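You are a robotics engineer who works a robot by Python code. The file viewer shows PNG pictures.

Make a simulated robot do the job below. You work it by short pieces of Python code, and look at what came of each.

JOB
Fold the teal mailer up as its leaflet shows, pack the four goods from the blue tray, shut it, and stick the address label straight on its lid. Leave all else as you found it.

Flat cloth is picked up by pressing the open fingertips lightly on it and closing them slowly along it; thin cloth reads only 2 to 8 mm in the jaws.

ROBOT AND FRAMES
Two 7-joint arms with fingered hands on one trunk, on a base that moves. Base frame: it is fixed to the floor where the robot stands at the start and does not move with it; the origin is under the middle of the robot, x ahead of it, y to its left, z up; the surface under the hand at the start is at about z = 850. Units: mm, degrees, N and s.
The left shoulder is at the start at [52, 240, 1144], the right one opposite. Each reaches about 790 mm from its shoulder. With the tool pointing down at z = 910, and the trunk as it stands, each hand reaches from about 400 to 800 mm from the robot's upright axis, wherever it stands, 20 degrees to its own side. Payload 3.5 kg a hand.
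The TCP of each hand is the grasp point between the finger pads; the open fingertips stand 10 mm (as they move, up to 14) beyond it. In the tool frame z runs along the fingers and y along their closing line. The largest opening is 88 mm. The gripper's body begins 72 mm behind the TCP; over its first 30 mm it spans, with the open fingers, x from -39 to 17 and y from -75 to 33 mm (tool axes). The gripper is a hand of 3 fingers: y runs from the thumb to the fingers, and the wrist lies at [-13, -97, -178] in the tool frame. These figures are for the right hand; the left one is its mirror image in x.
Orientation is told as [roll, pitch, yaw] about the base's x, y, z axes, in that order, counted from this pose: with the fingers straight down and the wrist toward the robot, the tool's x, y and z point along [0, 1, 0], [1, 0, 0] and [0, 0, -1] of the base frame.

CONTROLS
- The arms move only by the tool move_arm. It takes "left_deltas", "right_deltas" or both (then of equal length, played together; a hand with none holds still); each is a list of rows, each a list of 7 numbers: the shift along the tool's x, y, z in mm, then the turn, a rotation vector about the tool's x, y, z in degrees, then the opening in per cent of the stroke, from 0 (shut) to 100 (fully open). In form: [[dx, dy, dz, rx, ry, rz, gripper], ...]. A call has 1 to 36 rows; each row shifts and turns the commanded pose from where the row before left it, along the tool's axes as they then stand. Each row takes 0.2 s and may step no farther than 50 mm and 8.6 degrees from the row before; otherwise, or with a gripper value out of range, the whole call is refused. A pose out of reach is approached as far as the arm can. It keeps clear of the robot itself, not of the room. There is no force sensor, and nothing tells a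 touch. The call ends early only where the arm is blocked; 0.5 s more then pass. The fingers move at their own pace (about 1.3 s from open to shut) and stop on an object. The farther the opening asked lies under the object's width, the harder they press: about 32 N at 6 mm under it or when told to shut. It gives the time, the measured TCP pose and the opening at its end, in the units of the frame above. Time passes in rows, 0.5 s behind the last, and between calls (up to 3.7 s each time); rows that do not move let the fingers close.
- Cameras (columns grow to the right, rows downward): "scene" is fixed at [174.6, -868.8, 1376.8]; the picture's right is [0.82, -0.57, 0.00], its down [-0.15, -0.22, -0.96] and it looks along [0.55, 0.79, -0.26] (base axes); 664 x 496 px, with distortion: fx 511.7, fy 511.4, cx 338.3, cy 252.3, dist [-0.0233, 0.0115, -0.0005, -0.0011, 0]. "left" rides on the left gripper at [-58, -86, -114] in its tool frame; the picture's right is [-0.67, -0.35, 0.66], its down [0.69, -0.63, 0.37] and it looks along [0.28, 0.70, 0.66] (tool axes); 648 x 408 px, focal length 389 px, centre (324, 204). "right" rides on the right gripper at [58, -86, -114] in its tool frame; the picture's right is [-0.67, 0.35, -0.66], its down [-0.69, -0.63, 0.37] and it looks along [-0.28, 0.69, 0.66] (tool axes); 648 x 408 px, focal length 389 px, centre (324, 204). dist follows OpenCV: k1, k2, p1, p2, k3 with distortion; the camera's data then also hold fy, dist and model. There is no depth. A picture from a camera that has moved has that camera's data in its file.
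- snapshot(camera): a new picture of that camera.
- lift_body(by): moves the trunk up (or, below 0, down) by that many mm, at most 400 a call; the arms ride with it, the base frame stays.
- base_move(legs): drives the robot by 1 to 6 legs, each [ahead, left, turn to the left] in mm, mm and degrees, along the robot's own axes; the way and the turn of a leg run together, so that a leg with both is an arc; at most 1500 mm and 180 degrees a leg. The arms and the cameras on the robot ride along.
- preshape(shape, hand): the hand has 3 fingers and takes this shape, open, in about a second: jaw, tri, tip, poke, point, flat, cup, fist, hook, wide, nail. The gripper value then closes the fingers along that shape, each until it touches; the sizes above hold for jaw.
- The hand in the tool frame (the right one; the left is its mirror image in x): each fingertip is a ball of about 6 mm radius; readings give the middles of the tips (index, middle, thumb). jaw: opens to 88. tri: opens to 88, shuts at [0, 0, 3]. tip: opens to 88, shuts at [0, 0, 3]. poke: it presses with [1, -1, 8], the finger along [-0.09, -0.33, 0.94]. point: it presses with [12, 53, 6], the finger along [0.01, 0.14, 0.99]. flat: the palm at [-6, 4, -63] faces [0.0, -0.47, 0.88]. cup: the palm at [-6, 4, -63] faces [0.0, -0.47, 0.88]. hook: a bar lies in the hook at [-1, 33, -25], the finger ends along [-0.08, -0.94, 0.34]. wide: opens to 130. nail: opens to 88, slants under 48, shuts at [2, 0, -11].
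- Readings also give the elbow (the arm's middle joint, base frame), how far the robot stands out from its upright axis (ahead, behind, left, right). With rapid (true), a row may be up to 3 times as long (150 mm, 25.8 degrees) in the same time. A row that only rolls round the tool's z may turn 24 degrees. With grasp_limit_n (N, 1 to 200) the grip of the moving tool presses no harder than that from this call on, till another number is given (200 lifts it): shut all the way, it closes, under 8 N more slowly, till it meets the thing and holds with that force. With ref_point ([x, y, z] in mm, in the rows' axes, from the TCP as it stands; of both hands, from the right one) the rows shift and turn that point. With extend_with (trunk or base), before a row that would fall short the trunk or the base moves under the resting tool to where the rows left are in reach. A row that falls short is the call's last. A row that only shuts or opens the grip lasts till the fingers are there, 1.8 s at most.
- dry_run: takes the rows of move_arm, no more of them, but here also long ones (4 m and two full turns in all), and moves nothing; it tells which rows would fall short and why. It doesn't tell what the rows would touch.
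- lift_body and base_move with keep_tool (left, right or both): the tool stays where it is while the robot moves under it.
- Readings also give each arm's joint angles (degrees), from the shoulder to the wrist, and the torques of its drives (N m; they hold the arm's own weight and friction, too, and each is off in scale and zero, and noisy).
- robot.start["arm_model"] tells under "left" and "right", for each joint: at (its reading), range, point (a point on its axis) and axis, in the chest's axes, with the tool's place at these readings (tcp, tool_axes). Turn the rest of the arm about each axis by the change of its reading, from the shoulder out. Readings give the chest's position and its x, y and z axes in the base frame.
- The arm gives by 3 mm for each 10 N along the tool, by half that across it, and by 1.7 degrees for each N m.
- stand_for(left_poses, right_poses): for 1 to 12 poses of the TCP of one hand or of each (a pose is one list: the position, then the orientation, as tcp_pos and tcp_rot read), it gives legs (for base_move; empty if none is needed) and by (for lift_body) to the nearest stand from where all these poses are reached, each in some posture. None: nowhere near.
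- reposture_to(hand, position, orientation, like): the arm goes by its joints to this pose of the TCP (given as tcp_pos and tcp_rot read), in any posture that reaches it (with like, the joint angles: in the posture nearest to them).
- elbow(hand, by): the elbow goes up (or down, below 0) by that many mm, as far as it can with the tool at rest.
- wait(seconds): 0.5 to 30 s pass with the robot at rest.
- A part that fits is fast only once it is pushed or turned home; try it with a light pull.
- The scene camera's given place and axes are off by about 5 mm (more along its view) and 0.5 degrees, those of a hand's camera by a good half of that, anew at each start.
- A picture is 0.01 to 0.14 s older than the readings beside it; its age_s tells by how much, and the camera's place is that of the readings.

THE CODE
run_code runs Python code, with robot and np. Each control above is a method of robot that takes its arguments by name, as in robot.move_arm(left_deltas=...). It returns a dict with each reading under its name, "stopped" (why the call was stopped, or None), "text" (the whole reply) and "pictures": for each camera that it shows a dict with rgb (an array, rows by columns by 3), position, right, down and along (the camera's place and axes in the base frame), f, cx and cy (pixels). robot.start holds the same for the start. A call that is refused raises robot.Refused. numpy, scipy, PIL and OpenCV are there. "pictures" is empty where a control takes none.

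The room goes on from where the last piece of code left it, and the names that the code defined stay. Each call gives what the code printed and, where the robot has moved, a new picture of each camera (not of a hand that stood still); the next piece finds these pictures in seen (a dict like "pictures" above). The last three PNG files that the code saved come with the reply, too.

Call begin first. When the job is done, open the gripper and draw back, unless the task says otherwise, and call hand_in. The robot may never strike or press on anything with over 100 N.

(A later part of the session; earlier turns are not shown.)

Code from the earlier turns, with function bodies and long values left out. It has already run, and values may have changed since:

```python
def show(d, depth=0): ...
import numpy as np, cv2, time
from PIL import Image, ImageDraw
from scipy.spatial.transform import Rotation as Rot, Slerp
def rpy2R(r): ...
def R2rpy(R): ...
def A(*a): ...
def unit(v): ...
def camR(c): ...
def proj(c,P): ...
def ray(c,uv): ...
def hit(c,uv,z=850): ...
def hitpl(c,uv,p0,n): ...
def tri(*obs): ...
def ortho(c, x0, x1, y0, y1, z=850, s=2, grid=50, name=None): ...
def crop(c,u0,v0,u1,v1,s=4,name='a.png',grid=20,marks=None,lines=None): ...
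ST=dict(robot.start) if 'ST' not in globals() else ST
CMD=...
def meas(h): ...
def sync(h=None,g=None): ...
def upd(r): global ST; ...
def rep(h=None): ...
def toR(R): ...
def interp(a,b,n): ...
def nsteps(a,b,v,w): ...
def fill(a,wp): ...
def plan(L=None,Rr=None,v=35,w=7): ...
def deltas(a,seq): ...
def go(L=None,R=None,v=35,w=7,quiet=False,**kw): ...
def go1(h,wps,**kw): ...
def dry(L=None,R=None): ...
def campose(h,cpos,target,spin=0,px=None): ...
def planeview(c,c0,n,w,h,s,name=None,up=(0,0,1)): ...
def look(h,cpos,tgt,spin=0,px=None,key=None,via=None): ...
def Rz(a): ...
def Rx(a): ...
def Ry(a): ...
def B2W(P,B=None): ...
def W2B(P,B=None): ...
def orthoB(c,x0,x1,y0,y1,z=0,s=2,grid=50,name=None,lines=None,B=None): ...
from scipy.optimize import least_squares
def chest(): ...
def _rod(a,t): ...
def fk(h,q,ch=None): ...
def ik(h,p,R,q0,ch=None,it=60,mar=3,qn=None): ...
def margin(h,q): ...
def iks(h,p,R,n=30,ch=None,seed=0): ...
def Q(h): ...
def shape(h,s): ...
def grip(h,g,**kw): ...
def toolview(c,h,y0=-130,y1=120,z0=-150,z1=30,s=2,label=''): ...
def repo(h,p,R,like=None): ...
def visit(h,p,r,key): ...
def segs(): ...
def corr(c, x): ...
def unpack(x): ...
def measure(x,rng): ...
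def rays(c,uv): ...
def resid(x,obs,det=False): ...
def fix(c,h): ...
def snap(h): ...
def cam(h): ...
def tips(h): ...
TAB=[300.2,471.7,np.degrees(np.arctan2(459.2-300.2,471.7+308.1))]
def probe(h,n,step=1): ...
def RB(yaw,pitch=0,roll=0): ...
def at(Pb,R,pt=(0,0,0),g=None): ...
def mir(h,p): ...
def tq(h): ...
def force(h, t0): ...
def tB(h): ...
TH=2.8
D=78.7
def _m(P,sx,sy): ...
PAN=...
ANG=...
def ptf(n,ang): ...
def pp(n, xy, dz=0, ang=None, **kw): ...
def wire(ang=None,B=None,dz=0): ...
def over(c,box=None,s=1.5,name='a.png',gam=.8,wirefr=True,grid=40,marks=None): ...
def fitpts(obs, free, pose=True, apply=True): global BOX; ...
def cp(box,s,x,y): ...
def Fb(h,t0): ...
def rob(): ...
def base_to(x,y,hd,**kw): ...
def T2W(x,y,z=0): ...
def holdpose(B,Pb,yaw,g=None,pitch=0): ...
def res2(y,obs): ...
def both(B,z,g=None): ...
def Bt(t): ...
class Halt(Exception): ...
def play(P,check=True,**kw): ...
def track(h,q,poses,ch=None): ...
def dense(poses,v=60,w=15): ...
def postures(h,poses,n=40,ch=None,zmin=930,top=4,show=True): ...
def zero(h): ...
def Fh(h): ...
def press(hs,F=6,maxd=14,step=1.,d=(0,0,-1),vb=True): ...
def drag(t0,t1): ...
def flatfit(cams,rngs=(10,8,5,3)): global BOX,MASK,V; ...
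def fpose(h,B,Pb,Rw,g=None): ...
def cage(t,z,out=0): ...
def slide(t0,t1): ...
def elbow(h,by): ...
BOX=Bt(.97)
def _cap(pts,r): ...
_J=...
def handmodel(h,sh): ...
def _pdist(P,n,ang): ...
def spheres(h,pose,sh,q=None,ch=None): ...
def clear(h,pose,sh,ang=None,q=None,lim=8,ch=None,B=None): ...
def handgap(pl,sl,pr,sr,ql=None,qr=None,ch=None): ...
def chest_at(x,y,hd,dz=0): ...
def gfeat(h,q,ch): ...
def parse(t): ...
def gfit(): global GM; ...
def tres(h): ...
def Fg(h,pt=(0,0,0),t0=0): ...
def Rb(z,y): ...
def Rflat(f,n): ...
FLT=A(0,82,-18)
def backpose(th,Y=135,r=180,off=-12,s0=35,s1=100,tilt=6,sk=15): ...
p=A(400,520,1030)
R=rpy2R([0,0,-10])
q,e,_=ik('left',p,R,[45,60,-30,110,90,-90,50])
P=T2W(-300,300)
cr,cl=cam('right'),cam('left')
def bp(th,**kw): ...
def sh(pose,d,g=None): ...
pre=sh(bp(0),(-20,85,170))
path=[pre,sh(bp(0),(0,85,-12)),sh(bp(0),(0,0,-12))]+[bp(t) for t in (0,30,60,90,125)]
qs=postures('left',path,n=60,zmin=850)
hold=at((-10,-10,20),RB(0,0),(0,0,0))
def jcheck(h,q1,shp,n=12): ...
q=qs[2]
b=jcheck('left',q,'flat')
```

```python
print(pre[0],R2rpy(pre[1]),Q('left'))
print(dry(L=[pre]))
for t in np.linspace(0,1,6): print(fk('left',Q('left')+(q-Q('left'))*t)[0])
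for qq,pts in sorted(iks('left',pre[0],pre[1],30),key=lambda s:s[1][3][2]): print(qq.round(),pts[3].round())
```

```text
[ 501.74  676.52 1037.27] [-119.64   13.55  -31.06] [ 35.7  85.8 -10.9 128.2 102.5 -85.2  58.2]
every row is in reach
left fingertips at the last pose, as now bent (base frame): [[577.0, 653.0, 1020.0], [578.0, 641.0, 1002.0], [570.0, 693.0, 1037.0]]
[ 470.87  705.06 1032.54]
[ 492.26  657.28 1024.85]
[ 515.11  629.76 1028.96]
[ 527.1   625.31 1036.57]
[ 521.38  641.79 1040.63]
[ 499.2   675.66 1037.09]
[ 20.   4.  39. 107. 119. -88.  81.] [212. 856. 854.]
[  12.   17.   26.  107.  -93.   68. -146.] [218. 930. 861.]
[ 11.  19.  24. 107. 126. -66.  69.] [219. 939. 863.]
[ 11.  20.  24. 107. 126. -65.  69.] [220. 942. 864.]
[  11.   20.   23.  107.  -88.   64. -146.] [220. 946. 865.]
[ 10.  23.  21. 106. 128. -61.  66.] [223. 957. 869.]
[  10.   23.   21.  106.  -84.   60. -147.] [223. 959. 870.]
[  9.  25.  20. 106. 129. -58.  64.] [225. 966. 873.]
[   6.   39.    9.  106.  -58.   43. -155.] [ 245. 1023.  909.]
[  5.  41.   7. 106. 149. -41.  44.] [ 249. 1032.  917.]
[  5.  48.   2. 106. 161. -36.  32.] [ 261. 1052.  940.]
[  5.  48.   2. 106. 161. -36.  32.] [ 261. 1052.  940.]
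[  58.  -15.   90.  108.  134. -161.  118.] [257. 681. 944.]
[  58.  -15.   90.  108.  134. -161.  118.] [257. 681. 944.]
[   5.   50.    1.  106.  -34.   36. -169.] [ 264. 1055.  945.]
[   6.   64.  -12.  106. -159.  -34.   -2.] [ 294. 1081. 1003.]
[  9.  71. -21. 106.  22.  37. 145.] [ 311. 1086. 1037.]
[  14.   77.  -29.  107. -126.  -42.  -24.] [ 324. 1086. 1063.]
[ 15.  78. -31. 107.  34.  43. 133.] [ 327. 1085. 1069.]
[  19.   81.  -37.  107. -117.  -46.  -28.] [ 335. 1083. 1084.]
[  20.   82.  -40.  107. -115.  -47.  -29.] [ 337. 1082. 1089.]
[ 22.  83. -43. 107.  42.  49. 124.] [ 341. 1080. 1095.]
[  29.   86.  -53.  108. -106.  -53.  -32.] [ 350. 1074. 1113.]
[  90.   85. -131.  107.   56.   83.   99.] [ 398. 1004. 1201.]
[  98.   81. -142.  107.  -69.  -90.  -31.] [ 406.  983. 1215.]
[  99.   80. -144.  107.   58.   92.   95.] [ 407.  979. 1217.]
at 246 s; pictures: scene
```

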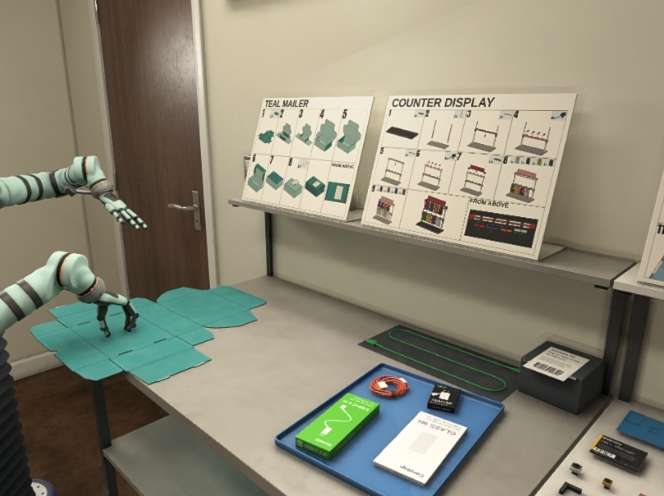

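```python
t=dry(L=path); print(t)
tr=track('left',Q('left'),dense([meas('left')]+path)); print(None if tr is None else (tr[0][::4].round(),tr[1][::4,3].round()))
go(L=[pre]); print(clear('left',meas('left'),'flat',q=Q('left'),lim=25))
```

```text
every row is in reach
left fingertips at the last pose, as now bent (base frame): [[343.0, 515.0, 1014.0], [351.0, 503.0, 999.0], [338.0, 556.0, 1032.0]]
(array([[ 35.,  85., -11., 127., 102., -85.,  57.],
       [ 14.,  71.,   7., 110., 126., -64.,  47.],
       [  7.,  45.,  10., 105., 142., -50.,  48.],
       [  9.,  26.,  10.,  80., 153., -66.,  33.],
       [ 22.,  19.,   7.,  63., 150., -67.,  25.],
       [ 17.,  25.,   5.,  94., 144., -64.,  28.],
       [  7.,  27.,  -9., 122., 122., -59.,  29.]]), array([[ 363., 1062., 1138.],
       [ 325., 1079., 1049.],
       [ 264., 1039.,  932.],
       [ 226.,  965.,  873.],
       [ 261.,  893.,  873.],
       [ 257.,  931.,  877.],
       [ 216.,  970.,  871.]]))
left t 251.2 [ 502.2  675.6 1040.2] [-119.6   13.7  -31. ] err [ 0.46 -0.92  2.93] [0.11 0.1  0.05] w 0.1 q [  6  37  10 107 141 -44  51] el [ 244 1019  905]
[]
at 251 s; pictures: scene, left
```

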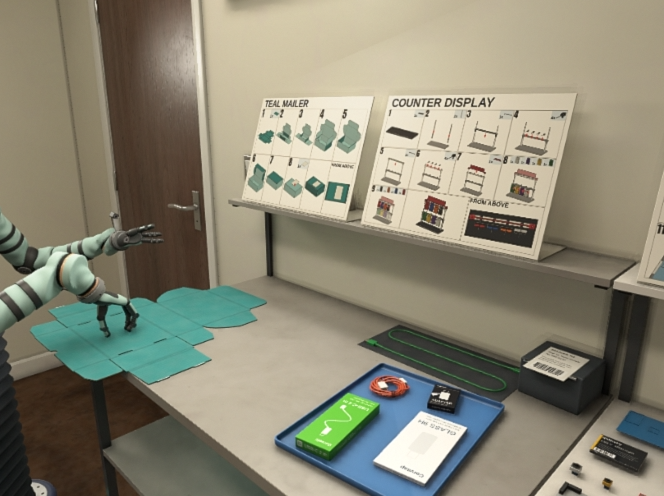

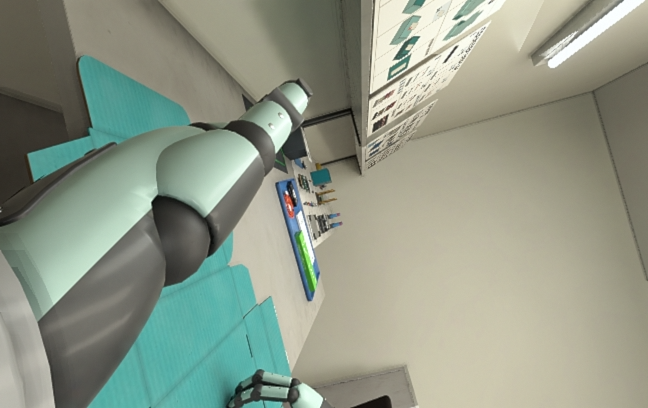

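```python
go(L=[sh(bp(0),(0,85,-14))]); print(clear('left',meas('left'),'flat',q=Q('left'),lim=25))
go(L=[sh(bp(0),(0,0,-14))],v=15); print(tB('left'),clear('left',meas('left'),'flat',q=Q('left'),lim=15))
tl0=tres('left')
for th in (0,5,10,20,30):
    go(L=[bp(th)],v=10,quiet=True); print(th,Fg('left',FLT,tl0),Fh('right'))
ANG['B']=30; over(snap('scene'),(0,180,300,400),s=4,name='a.png');
```

```text
left t 253.7 [522.5 681.8 855.5] [-119.3   13.4  -31. ] err [1.22 1.01 2.23] [ 0.21 -0.31 -0.02] w 0.1 q [ 13  18  19  69 148 -80  34] el [226 928 862]
[]
left t 255.4 [541.2 598.8 855.4] [-119.5   13.4  -30.8] err [1.77 1.05 2.13] [ 0.04 -0.2   0.23] w 0.1 q [ 23  13  16  61 142 -74  29] el [253 868 868]
[[262.3  139.58 -12.99]
 [260.96 127.35 -30.76]
 [264.66 183.     5.13]] ['thumb-wL 5', 'index-wL 8']
0 [ 0.34 -3.15 -1.26] [0.02 0.02 9.07]
5 [-0.05 -2.04 -1.14] [ 1.41 -0.85  8.08]
10 [ 1.14 -2.32 -1.82] [-0.4  -0.12  9.84]
20 [ 0.28 -2.31 -2.68] [-0.02 -0.17  9.3 ]
30 [ 0.59 -2.7  -3.29] [0.09 0.1  9.88]
at 261 s; pictures: scene, left, a.png
```

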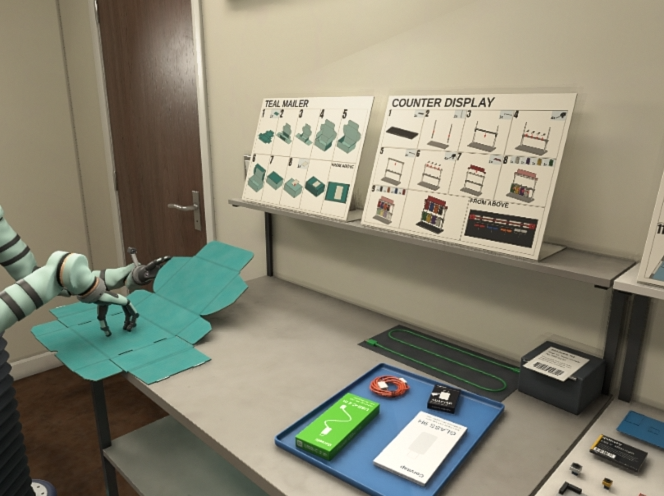

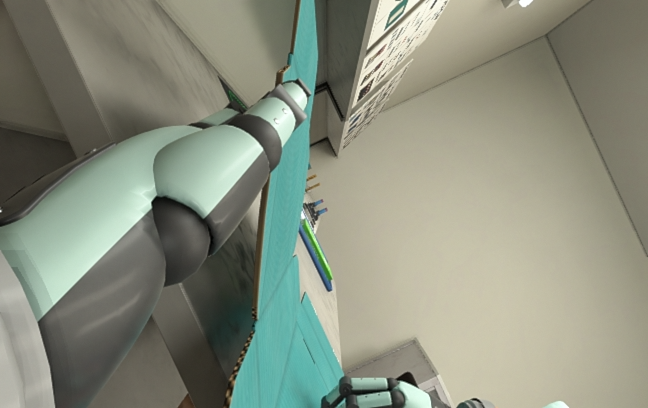

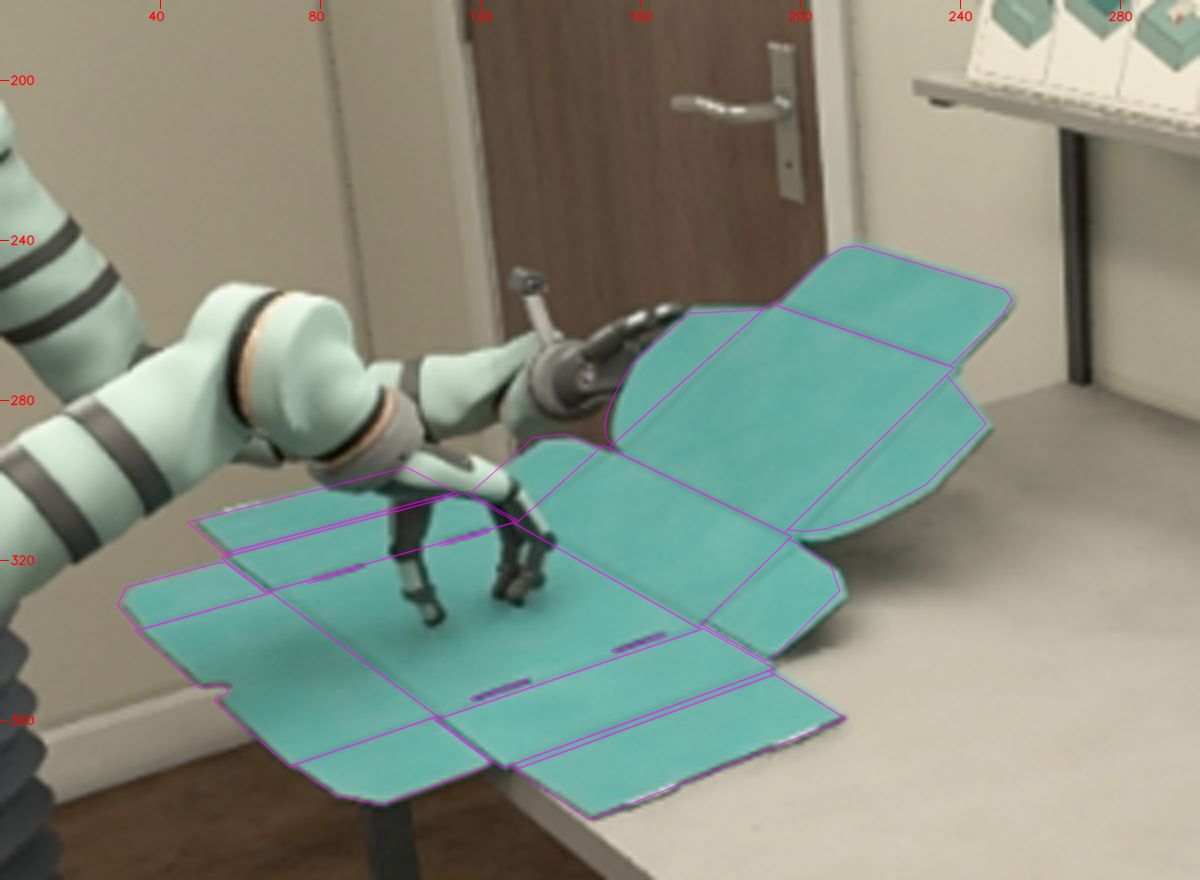

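```python
go(L=[bp(t) for t in (40,50,60,70,80,90,95)],v=12); print(Fg('left',FLT,tl0),Fh('right'))
ANG['B']=92; i1=over(snap('scene'),(20,170,240,400),s=3,name=None)
go(L=[bp(t) for t in (85,75,65,55)],v=12); print(Fg('left',FLT,tl0),Fh('right'))
ANG['B']=70; cs=snap('scene'); i2=over(cs,(20,170,240,400),s=3,name=None)
Image.fromarray(np.hstack([i1,i2])).save('a.png')
```

```text
left t 265.5 [ 366.4  578.7 1018.4] [-98.1 -11.9 -47.1] err [-0.13 -0.19  1.36] [-0.02  0.26 -0.01] w 0.2 q [ 12  17   6 112 129 -70  38] el [217 918 860]
[ 1.15 -4.28  0.36] [ 0.39 -0.1   9.08]
left t 268.4 [474.4 592.1 991.6] [-110.1   -4.5  -38.2] err [ 0.99 -2.03 -0.06] [ 0.03  0.01 -0.19] w 0.2 q [ 19  17  12  92 138 -71  35] el [246 900 867]
[ 0.2  -1.92 -0.2 ] [-1.01 -0.58  9.58]
at 268 s; pictures: scene, left, a.png
```

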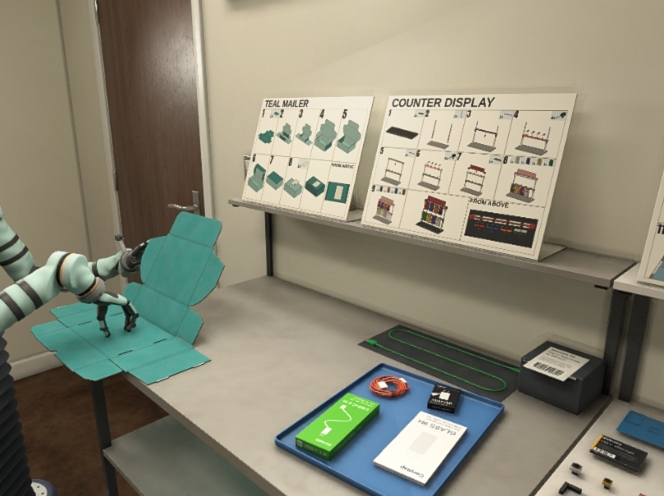

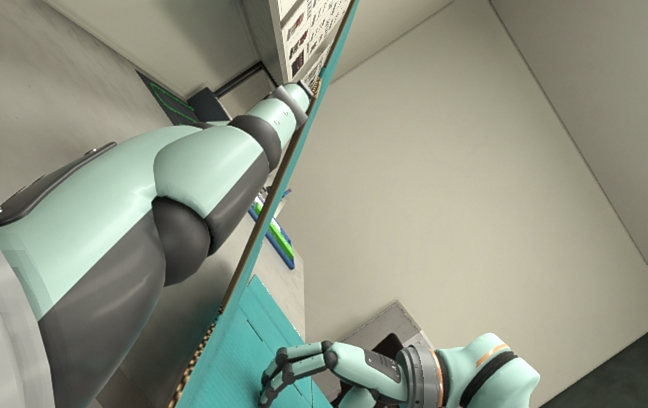

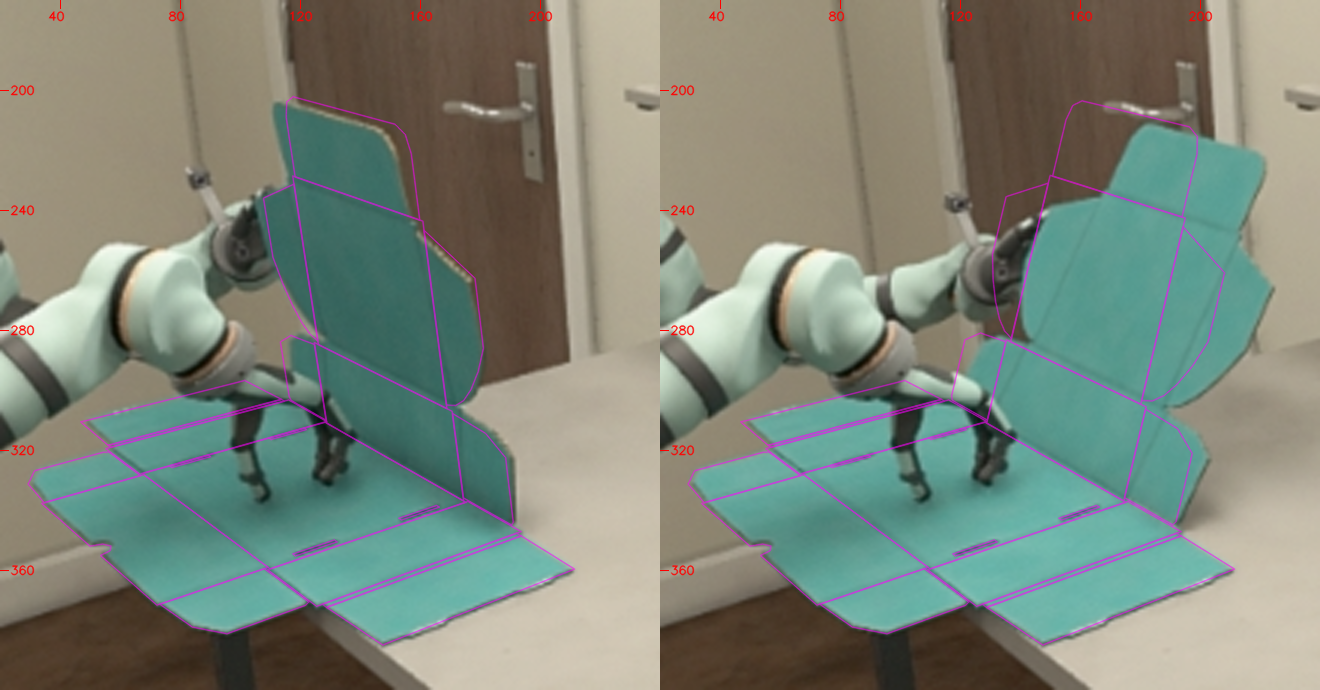

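```python
ims=[]
for th in (45,35,25):
    go(L=[bp(th)],v=10,quiet=True); ANG['B']=th; ims.append(over(snap('scene'),(100,190,290,380),s=2.5,name=None))
Image.fromarray(np.hstack(ims)).save('a.png')
```

```text
at 272 s; pictures: scene, left, a.png
```

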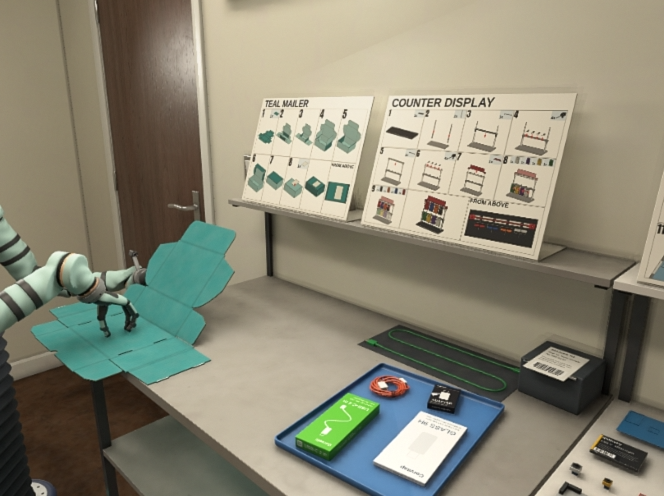

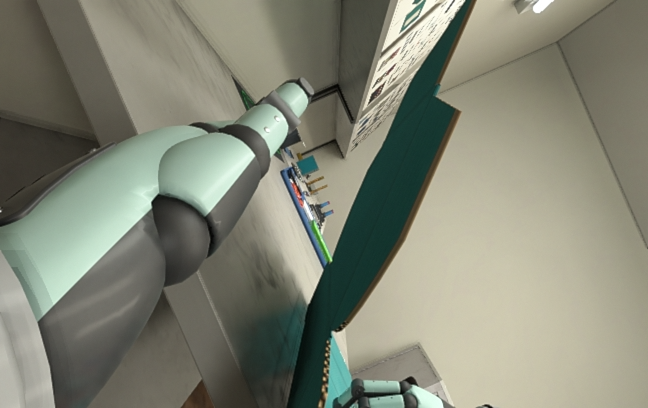

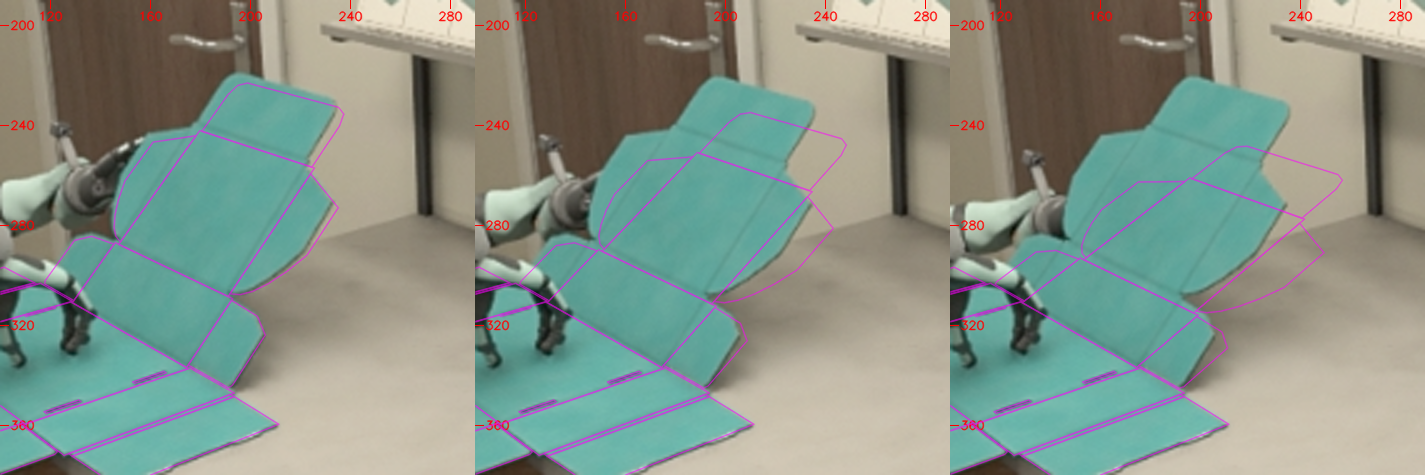

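```python
ANG['B']=45
MF=A(-9,89,-16)
def flathold(X,Y,z,psi=0,sl=25,h='right',roll=0):
    f=Rz(psi)@A(np.cos(np.radians(sl)),0,-np.sin(np.radians(sl))); R=Rflat(f,[0,0,-1])
    R=Rot.from_rotvec(Rz(BOX[2])@f*roll,degrees=True).as_matrix()@R
    return at((X,Y,z),R,mir(h,MF))
def bp(th,r=160): return backpose(th,s0=60,s1=110,r=r,Y=132) if th<=130 else backpose2(th,r)
def backpose(th,Y=132,r=160,off=-12,tilt=6,sk=15):
    a=np.radians(np.interp(th,[0,130,160],[60,110,135])); b=np.radians(th)
    n=A(-np.sin(b),0,np.cos(b)); u=A(np.cos(b),0,np.sin(b))
    f=A(0,-1,0)+n*np.tan(np.radians(tilt))+u*np.tan(np.radians(sk))
    return at(pp('B',(D+r,Y),off,B=th),Rflat(f,[-np.sin(a),0,np.cos(a)]),FLT)
bp=backpose
for psi in (0,-20,20):
    hd=flathold(-10,10,9,psi)
    print(psi,[clear('right',hd,'flat',{'B':th,'lid':8,'T':0}) for th in (135,145)],handgap(bp(150),'flat',hd,'flat'))
    print(dry(R=[sh(hd,(0,0,60)),hd])[:200]); postures('right',[hd],n=15,top=1)
print([clear('left',bp(t),'flat',{'B':t}) for t in (120,135,150)],dry(L=[bp(t) for t in range(40,160,10)]))
```

```text
0 [['index-base 1', 'index-table 4', 'middle-base -1', 'middle-table 2'], ['index-base 1', 'index-table 4', 'middle-base -1', 'middle-table 2', 'wrist-T 0']] (78, 'middle', 'thumb')
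every row is in reach
right fingertips at the last pose, as now bent (base frame): [[316.0, 393.0, 827.0], [320.0, 379.0, 827.0], [273.0, 378.0, 817.0]]
right 23 [  98.   52. -122.  115.    1.  -34.  121.] m 25 [  28.  204. 1188.] -> [  98.   52. -122.  115.    1.  -34.  121.] [  28.  204. 1188.]
-20 [['index-base 1', 'index-table 4', 'middle-base -1', 'middle-table 2'], ['index-base 1', 'index-table 4', 'middle-base -1', 'middle-table 2', 'wrist-T -10']] (62, 'middle', 'thumb')
every row is in reach
right fingertips at the last pose, as now bent (base frame): [[320.0, 414.0, 827.0], [320.0, 400.0, 827.0], [274.0, 415.0, 817.0]]
right 23 [ 52.  46. -68. 121.  34. -77.  89.] m 23 [-42. 217. 998.] -> [ 52.  46. -68. 121.  34. -77.  89.] [-42. 217. 998.]
20 [['index-base 1', 'index-table 4', 'middle-base -1', 'middle-table 2'], ['index-base 1', 'index-table 4', 'middle-base -1', 'middle-table 2', 'wrist-T -12']] (95, 'middle', 'thumb')
every row is in reach
right fingertips at the last pose, as now bent (base frame): [[320.0, 371.0, 827.0], [328.0, 360.0, 827.0], [284.0, 343.0, 817.0]]
right 30 [ 53.  55. -60. 102.  90. -39.  -8.] m 42 [ -72.  192. 1033.] -> [ 53.  55. -60. 102.  90. -39.  -8.] [ -72.  192. 1033.]
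[['index-wL 7', 'middle-wL 3'], ['index-wL 8', 'middle-lid 8', 'middle-wL 2'], ['middle-lid 7', 'middle-wL 2']] every row is in reach
left fingertips at the last pose, as now bent (base frame): [[304.0, 503.0, 950.0], [317.0, 493.0, 937.0], [289.0, 543.0, 965.0]]
at 272 s; pictures: scene
```

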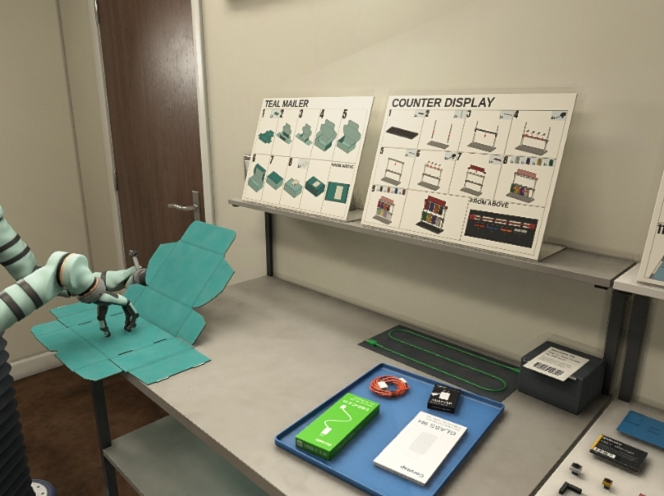

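```python
go(R=[[CMD['right'][0]+A(0,0,60)]],v=20,quiet=True); shape('right','flat')
hd=flathold(-8,10,9,5)
go(R=[sh(hd,(0,0,60))]); go(R=[sh(hd,(0,0,6))],v=15,quiet=True); press('right',8,maxd=22,step=1.5); print(ST['right_fingertips'])
go(L=[bp(t) for t in range(40,131,10)],v=14); print(Fh('right'))
ANG['B']=125; i1=over(snap('scene'),(0,170,240,400),s=3,name=None)
go(L=[bp(t) for t in range(120,59,-10)],v=14); print(Fh('right'))
ANG['B']=80; cs=snap('scene'); i2=over(cs,(0,170,240,400),s=3,name=None)
Image.fromarray(np.hstack([i1,i2])).save('a.png')
```

```text
right t 275.3 [296.6 374.3 885.7] [ -0.3 -11.7  17.2] err [-0.85 -1.37  0.66] [-0.33  0.08 -0.19] w 0.0 q [ 32  34 -24 118  70 -83  24] el [-84 271 921]
press right F [ 1.79 -0.48  9.44] cmd [-92.27  11.66 -36.96] tips [[-17.7, 28.2, 7.1], [-5.7, 9.5, 4.6], [-57.8, 49.1, 16.6]] 
[[9.9, 82.1, -21.9], [-9.8, 91.5, -17.1], [34.1, 47.1, -40.1]]
left t 289.1 [291.3 562.3 951.1] [-76.4 -19.1 -55.5] err [ 1.25 -0.48  0.36] [ 0.22 -0.09  0.35] w 0.2 q [  6  14  -1 119 116 -77  26] el [176 927 849]
[ 2.38 -0.6  12.78]
left t 292.3 [454.  585.2 978.2] [-105.4   -8.3  -38.4] err [ 1.91 -0.85  1.42] [ 0.01  0.05 -0.17] w 0.2 q [ 17  15  11  94 136 -72  30] el [235 900 863]
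[ 2.65 -0.48 12.82]
at 292 s; pictures: scene, right, left, a.png
```

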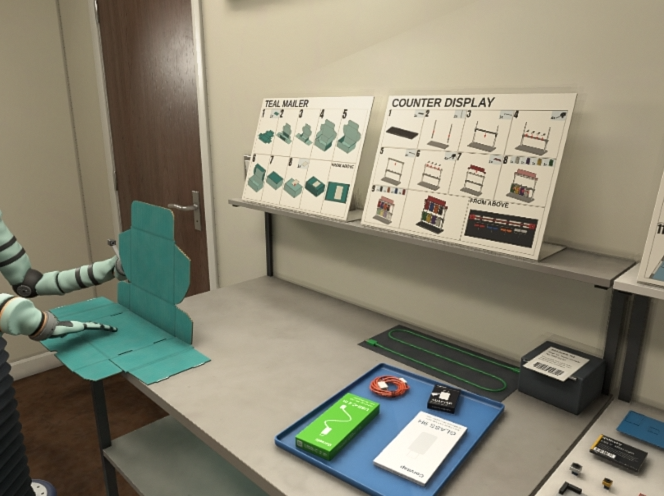

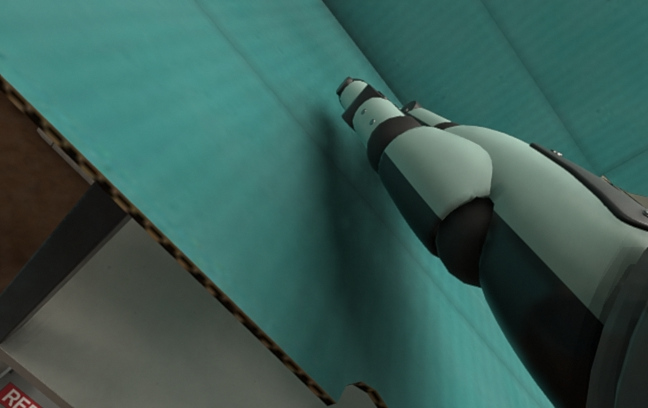

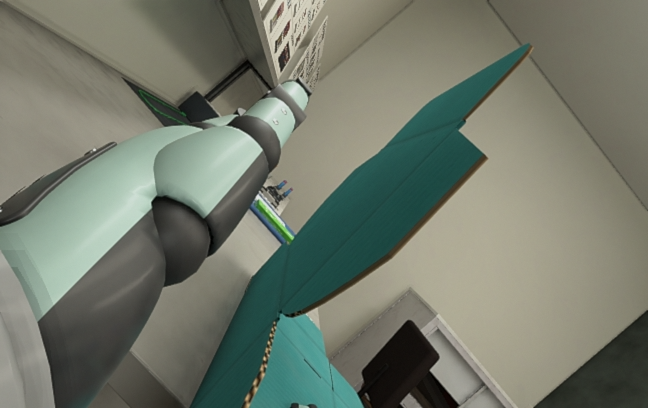

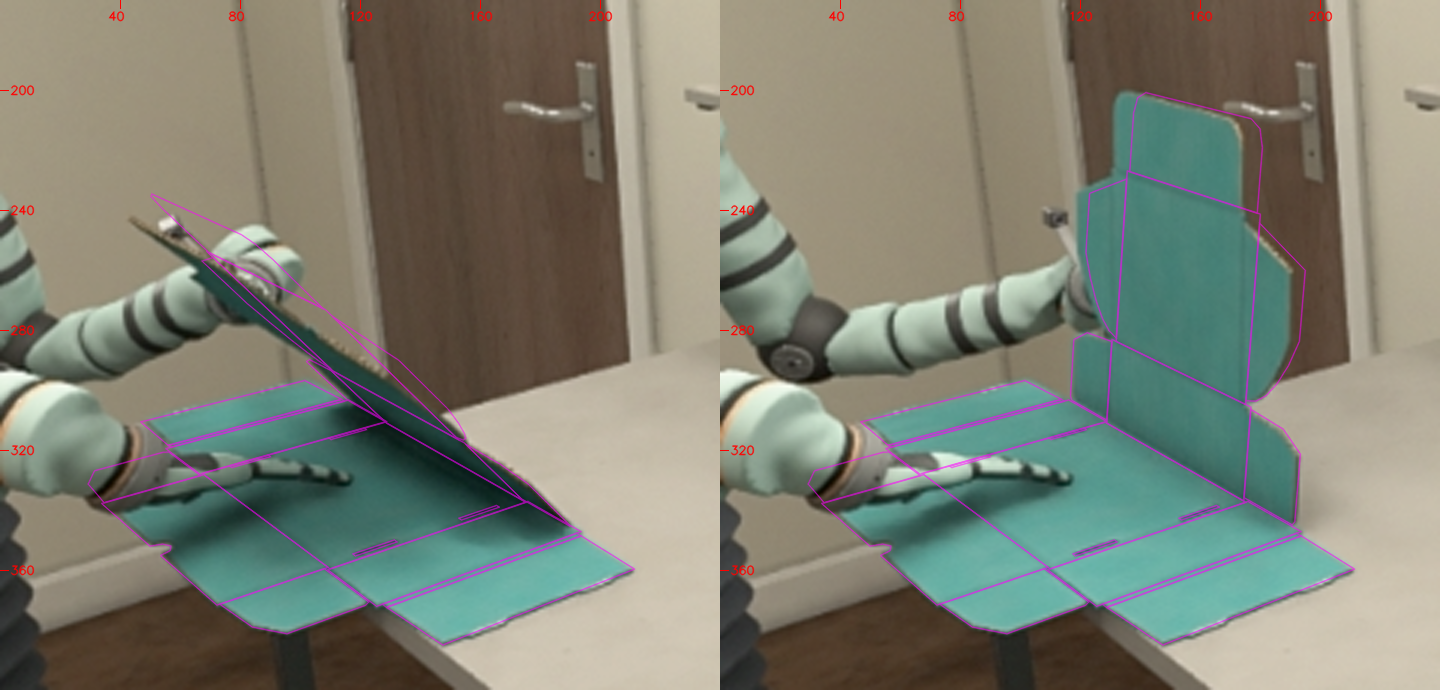

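```python
lib7=r'''
from scipy.ndimage import map_coordinates, gaussian_filter1d
def _hinge(n,a,b):
    for m,v in PAN.items():
        if v[0] is None or (m!=n and v[0]!=n): continue
        k=0 if v[2][0]==0 else 1
        if abs(a[k]-v[1][k])<.1 and abs(b[k]-v[1][k])<.1: return True
    return False
EDG=[]
for n,v in PAN.items():
    P=np.array(v[3],float); ar=(P[:,0]*np.roll(P[:,1],-1)-P[:,1]*np.roll(P[:,0],-1)).sum()
    for a,b in zip(P,np.roll(P,-1,0)):
        L=np.linalg.norm(b-a)
        if L<14 or _hinge(n,a,b): continue
        d=(b-a)/L; o=A(d[1],-d[0])*np.sign(ar); k=max(1,int(L/14))
        for t in (np.arange(k)+.5)/k: EDG.append((n,a+(b-a)*t,d,o))
def _inpoly(q,poly):
    a=np.array(poly,float); b=np.roll(a,-1,0); d=b-a; y=q[:,1:2]
    return (((a[:,1]>y)!=(b[:,1]>y))&(q[:,0:1]<a[:,0]+(y-a[:,1])*d[:,0]/np.where(d[:,1]==0,1e-9,d[:,1]))).sum(1)%2==1
def curshape(h):
    s=ST[h+'_shape']
    if s in ('jaw','tri','tip'): return float(np.clip(ST[h+'_width']/.88,0,100))
    return {'nail':'nail50'}.get(s,s if s in _J else 50)
def robs():
    return np.vstack([v for h in ('left','right') for k,v in spheres(h,meas(h),curshape(h),Q(h)).items()])
def snapx(h):
    c=snap(h); c['rob']=robs(); return c
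def edgeobs(c,rng,only=None):
    cb=W2B(c['position']); T={n:ptf(n,ANG) for n in PAN}; P=[];Dd=[];O=[];DZ=[]
    for n,xy,d,o in EDG:
        R,t=T[n]; p=R@A(*xy,TH/2)+t; dz=np.sign((cb-p)@R[:,2])*TH/2; P.append(p+R[:,2]*dz); Dd.append(R[:,:2]@d); O.append(R[:,:2]@o); DZ.append(dz)
    P=np.array(P);Dd=np.array(Dd);O=np.array(O); vis=np.ones(len(P),bool); nm=np.array([e[0] for e in EDG])
    for n,(R,t) in T.items():
        q=(P-t)@R-A(0,0,TH/2); e=(cb-t)@R-A(0,0,TH/2); s=q[:,2]/(q[:,2]-e[2]+1e-9); x=q+(e-q)*s[:,None]
        vis&=~((s>0)&(s<1)&(nm!=n)&_inpoly(x[:,:2],PAN[n][3]))
    Wp=B2W(P)
    if 'rob' in c:
        S=c['rob']; S=S[np.linalg.norm(S[:,:3]-c['position'],axis=1)>S[:,3]+22]; v=Wp-c['position']; Ln=np.linalg.norm(v,axis=1); v/=Ln[:,None]; w=S[:,:3]-c['position']; s=v@w.T
        d2=(w*w).sum(1)[None]-s*s; vis&=~((s>0)&(s<Ln[:,None])&(d2<(S[:,3]+4)[None]**2)).any(1)
    im=c['rgb'].astype(float); te=im[...,1]-im[...,0]; H_,W_=te.shape; out=[]
    for i in np.where(vis)[0]:
        if only and nm[i] not in only: continue
        uv=proj(c,Wp[i]); d=proj(c,B2W(P[i]+Dd[i]))-uv; o=proj(c,B2W(P[i]+O[i]))-uv
        if np.linalg.norm(d)<.1: continue
        sc=c['f']/np.linalg.norm(Wp[i]-c['position']); ld=np.linalg.norm(d); d=d/ld; nn=A(d[1],-d[0]); 
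        if abs(nn@o)<.12*sc: continue
        nn*=np.sign(nn@o); r=max(2.,rng*sc); t=np.arange(-r-3,r+3.01,.25); al=np.linspace(-5,5,7)*ld
        g=uv+t[None,:,None]*nn+al[:,None,None]*d
        if g.min()<1 or g[...,0].max()>W_-1 or g[...,1].max()>H_-1: continue
        pr=map_coordinates(te,[g[...,1]-.5,g[...,0]-.5],order=1).mean(0); gr=-gaussian_filter1d(pr,3,order=1,mode='nearest')*4
        sco=(np.abs(gr)*np.where(gr>0,1,.5)*np.exp(-.5*(t/r)**2))[12:-12]; j=12+np.argmax(sco)
        if abs(gr[j])<3.5 or j in (12,len(t)-13): continue
        out.append((i,DZ[i],uv+t[j]*nn,nn,sc))
    return out
def autofit(cams,free,pose=True,rngs=(12,8,5,3),only=None):
    global BOX
    k0=3 if pose else 0
    for rng in rngs:
        ob=[edgeobs(c,rng,only) for c in cams]; x0=np.array((list(BOX) if pose else [])+[ANG[k] for k in free],float)
        def res(x):
            B=list(x[:3]) if pose else BOX; a={**ANG,**dict(zip(free,x[k0:]))}; T={n:ptf(n,a) for n in PAN}; r=[]
            for c,o in zip(cams,ob):
                if not o: continue
                P=np.array([T[EDG[i][0]][0]@A(*EDG[i][1],TH/2+dz)+T[EDG[i][0]][1] for i,dz,*_ in o]); uv=proj(c,B2W(P,B))
                r.append(((uv-np.array([e[2] for e in o]))*np.array([e[3] for e in o])).sum(1)/np.array([.4+.8*e[4] for e in o]))
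            return np.r_[np.concatenate(r),(x-x0)*.03]
        r=least_squares(res,x0,loss='cauchy')
        if pose: BOX=[float(v) for v in r.x[:3]]
        ANG.update({k:float(v) for k,v in zip(free,r.x[k0:])})
    cnt={k:sum(EDG[e[0]][0]==k for o in ob for e in o) for k in free}
    print('fit',np.round(BOX,1),{k:(round(ANG[k],1),cnt[k]) for k in free},'n',[len(o) for o in ob],'med %.2f'%np.median(np.abs(r.fun)))
'''
open('lib7.py','w').write(lib7); exec(lib7)
ANG['lid']=5
cs,cl=snapx('scene'),snapx('left'); autofit([cs,cl],['B','lid','T','wL','wR','beL','beR','sL'])
upd(robot.wait(seconds=25))
cs,cl=snapx('scene'),snapx('left'); autofit([cs,cl],['B','lid','T','wL','wR','beL','beR','sL']); over(cl,name='a.png',s=1);
```

```text
fit [391.3 381.9  11.9] {'B': (82.7, 0), 'lid': (1.5, 0), 'T': (-0.4, 40), 'wL': (1.3, 24), 'wR': (0.1, 20), 'beL': (0.2, 14), 'beR': (0.3, 14), 'sL': (-0.4, 2)} n [134, 64] med 0.08
fit [391.3 382.   11.9] {'B': (82.8, 0), 'lid': (1.3, 0), 'T': (-0.3, 40), 'wL': (1.3, 25), 'wR': (0.1, 20), 'beL': (0.3, 14), 'beR': (0.3, 14), 'sL': (-0.4, 2)} n [134, 65] med 0.08
at 317 s; pictures: scene, right, a.png
```

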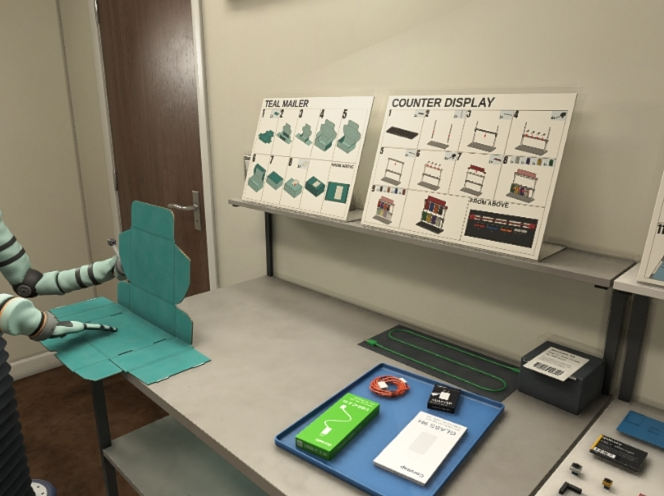

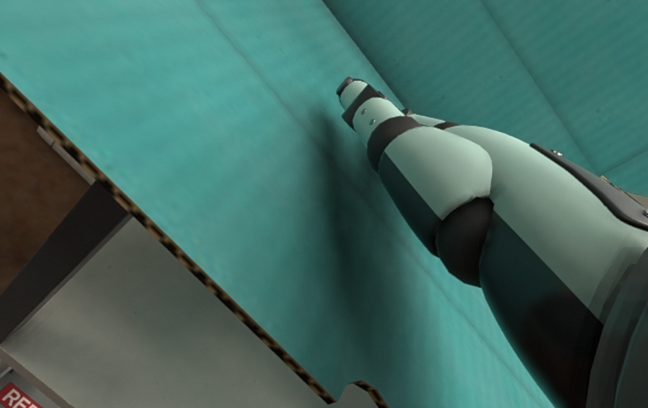

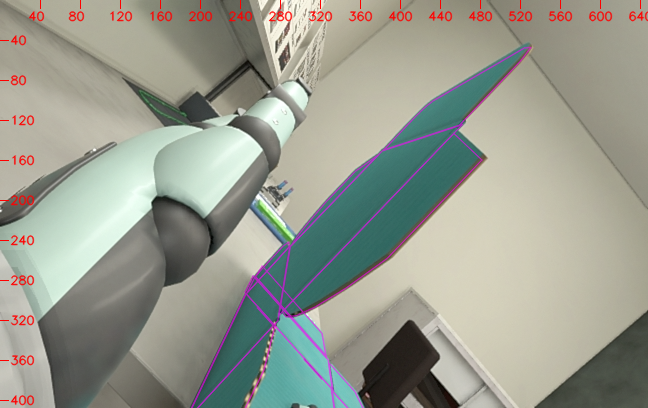

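```python
go(L=[bp(t) for t in list(range(70,131,10))+[136]],v=14,quiet=True)
ANG['B']=130; ANG['lid']=7; autofit([snapx('scene'),snapx('left')],['B','lid','T','wL'])
go(L=[bp(t) for t in range(130,69,-10)],v=12,quiet=True); upd(robot.wait(seconds=1))
ANG['B']=88; ANG['lid']=1.5; ANG['wL']=1; autofit([snapx('scene'),snapx('left')],['B','lid','T','wL'])
```

```text
fit [389.4 381.8  12.5] {'B': (130.5, 0), 'lid': (11.1, 0), 'T': (-11.6, 15), 'wL': (-0.7, 6)} n [72, 26] med 0.34
fit [391.1 380.8  11.9] {'B': (94.6, 0), 'lid': (0.5, 0), 'T': (-73.6, 2), 'wL': (1.9, 20)} n [114, 43] med 0.40
at 327 s; pictures: scene, left
```

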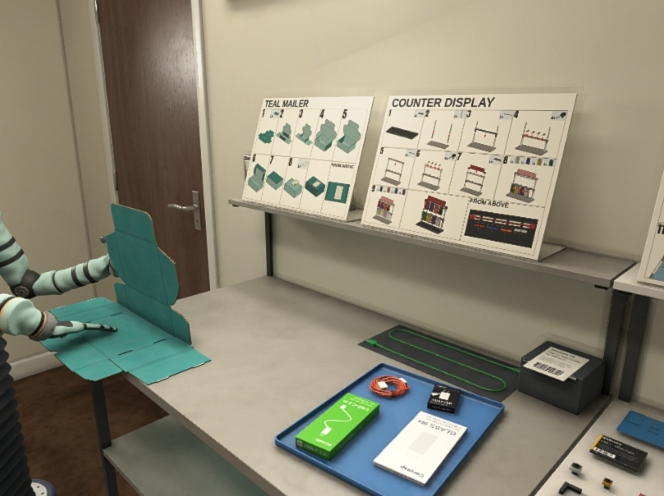

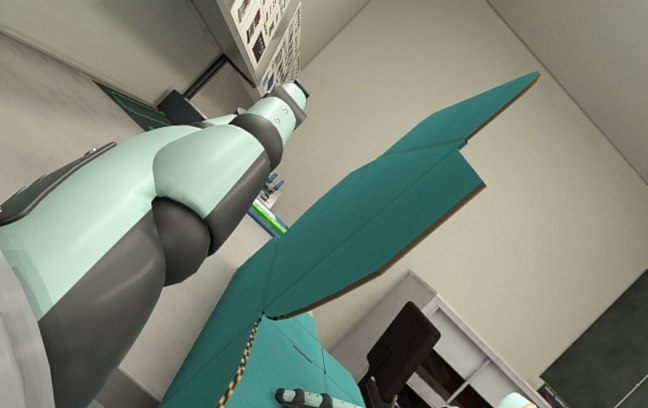

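```python
ANG.update(B=95,lid=2,T=0,wL=1.3); autofit([snapx('scene'),snapx('left')],['B','lid','T','wL','wR'],rngs=(20,12,8,5,3))
print(ST['robot x, y, heading'])
```

```text
fit [391.5 380.5  11.8] {'B': (94.9, 0), 'lid': (0.3, 0), 'T': (-0.3, 40), 'wL': (1.8, 20), 'wR': (-0.6, 21)} n [129, 63] med 0.36
[-51.0, 704.1, -32.9]
at 327 s; pictures: none, as the robot has not moved
```

```python
def frontpose(th,r=58,Y=-35,psi=0):
    P=pp('F',(-D-r,Y),-7.5,F=th); return flathold(*P,psi=psi,sl=np.interp(th,[0,40,130],[-3,5,30]))
lh=flathold(12,30,9,-85,25,'left')
print([clear('left',lh,'flat',{'F':t}) for t in (0,90,130)])
for t in (-10,0,30,60,90,128): print(t,clear('right',frontpose(t),'flat',{'F':max(t,0)}),handgap(lh,'flat',frontpose(t),'flat'))
outR=[sh(CMD['right'],(0,0,40)),sh(CMD['right'],(-185,-45,40)),sh(frontpose(-10),(-50,0,0)),frontpose(-10)]
print(dry(R=outR+[frontpose(t) for t in range(0,130,16)]))
outL=[sh(bp(70),(0,90,0)),sh(lh,(0,170,110)),sh(lh,(0,0,50)),sh(lh,(0,0,6))]
print(dry(L=outL))
def pathclear(h,wps,shp,lim=8,skip=(),ang=None):
    seq=[CMD[h]]
    for w in wps: seq.append(fill(seq[-1],w))
    Dn=dense(seq,25,8); tr=track(h,Q(h),Dn); out={}
    for i,p in enumerate(Dn):
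        for s in clear(h,p,shp,ang,q=None if tr is None else tr[0][i],lim=lim):
            k,d=s.split(); 
            if not any(x in k for x in skip): out[k]=min(out.get(k,(99,0)),(float(d),round(i/len(Dn),2)))
    return out,('no track' if tr is None else 'margin %.0f'%min(margin(h,q) for q in tr[0]))
print(pathclear('left',outL,'flat'),pathclear('right',outR,'flat'))
```

```text
[['index-base 1', 'index-table 4', 'middle-base -1', 'middle-table 2'], ['index-base 1', 'index-table 4', 'middle-base -1', 'middle-table 2'], ['thumb-F 3', 'thumb-feL 3', 'index-base 1', 'index-table 4', 'middle-base -1', 'middle-table 2', 'palm-F 5', 'palm-feL 4']]
-10 [] (129, 'thumb', 'index')
0 ['index-F 4', 'middle-F 0'] (128, 'thumb', 'index')
30 ['index-F 7', 'middle-F 1'] (122, 'thumb', 'index')
60 ['middle-F 0'] (112, 'thumb', 'index')
90 ['middle-F -0'] (100, 'thumb', 'index')
128 ['middle-F -1'] (74, 'index', 'index')
every row is in reach
right fingertips at the last pose, as now bent (base frame): [[340.0, 354.0, 907.0], [351.0, 337.0, 902.0], [299.0, 370.0, 920.0]]
left hand would fall short: row 2, 3 (row 2: joint 4 at its end (1 is at the shoulder); short by 13.0 mm and 13.0 degrees; another posture of the arm reaches the last pose; with extend_with the robot looks for a place from which the rows are in reach)
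left fingertips at the last pose, as now bent (base frame): [[378.0, 414.0, 870.0], [398.0, 411.0, 865.0], [345.0, 443.0, 880.0]]
({'index-base': (7.0, 0.96), 'middle-base': (5.0, 0.96)}, 'no track') ({'thumb-base': (0.0, 0.0), 'thumb-F': (3.0, 0.0), 'thumb-table': (3.0, 0.0), 'index-base': (-6.0, 0.0), 'index-table': (-6.0, 0.0), 'middle-base': (-7.0, 0.0), 'middle-table': (-6.0, 0.0)}, 'margin 15')
at 327 s; pictures: scene
```

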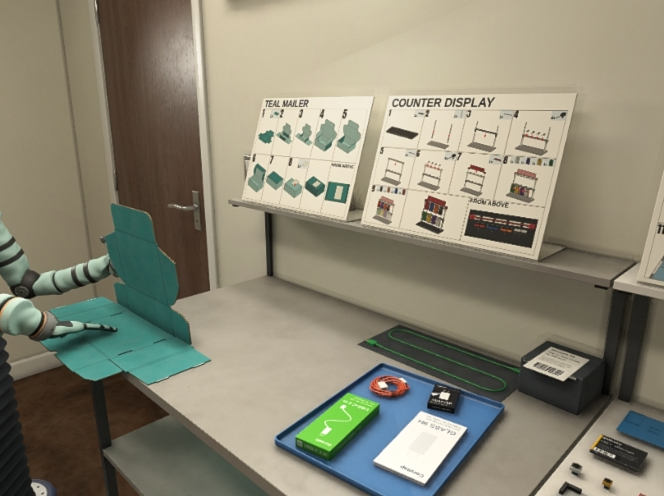

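```python
go([sh(bp(70),(0,75,0))],[sh(CMD['right'],(0,0,50))],v=20)
P=T2W(-380,330); base_to(P[0],P[1],rob()[2])
lh=flathold(24,30,9,-90,25,'left')
print([clear('left',lh,'flat',{'F':t}) for t in (0,130)])
outL=[sh(lh,(0,190,110)),sh(lh,(0,0,50)),sh(lh,(0,0,6))]
print(dry(L=outL),pathclear('left',outL,'flat'))
outR=[sh(frontpose(-10),(-60,0,90)),sh(frontpose(-10),(-50,0,0)),frontpose(-10)]
print(dry(R=outR+[frontpose(t) for t in range(0,130,16)]),pathclear('right',outR,'flat'))
```

```text
left t 327.8 [416.  651.9 987.2] [-101.9  -11.3  -40.9] err [-1.83 -0.81  1.67] [-0.05 -0.21  0.07] w 0.2 q [  7  20  15 104 143 -78  32] el [205 951 863]
right t 327.8 [296.6 376.1 861.2] [ -0.1 -11.7  17.2] err [-0.85  0.43 -1.84] [-0.14  0.13 -0.15] w 0.0 q [ 30  32 -24 116  68 -80  19] el [-88 283 912]
robot [-139.   719.   -33.1] [544.0, 251.0, 455.0, 446.0]
left t 329.5 [331.  665.6 985.6] [-102.   -11.1  -41. ] err [0. 0. 0.] [0. 0. 0.] w 0.2 q [  8  20  15 104 143 -78  32] el [119 963 864]
right t 329.5 [210.1 390.1 861.4] [  0.  -11.7  17.2] err [0. 0. 0.] [0. 0. 0.] w 0.0 q [ 30  32 -24 116  68 -80  19] el [-176  300  912]
[['index-base 1', 'index-table 4', 'middle-base -1', 'middle-table 2'], ['index-base 1', 'index-table 4', 'middle-base -1', 'middle-table 2']]
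every row is in reach
left fingertips at the last pose, as now bent (base frame): [[388.0, 420.0, 871.0], [408.0, 416.0, 867.0], [357.0, 452.0, 881.0]] ({'wrist-wL': (-4.0, 0.88), 'index-base': (7.0, 0.96), 'middle-base': (5.0, 0.96)}, 'margin 15')
every row is in reach
right fingertips at the last pose, as now bent (base frame): [[340.0, 354.0, 907.0], [351.0, 337.0, 902.0], [298.0, 370.0, 921.0]] ({}, 'margin 27')
at 329 s; pictures: scene, right, left
```

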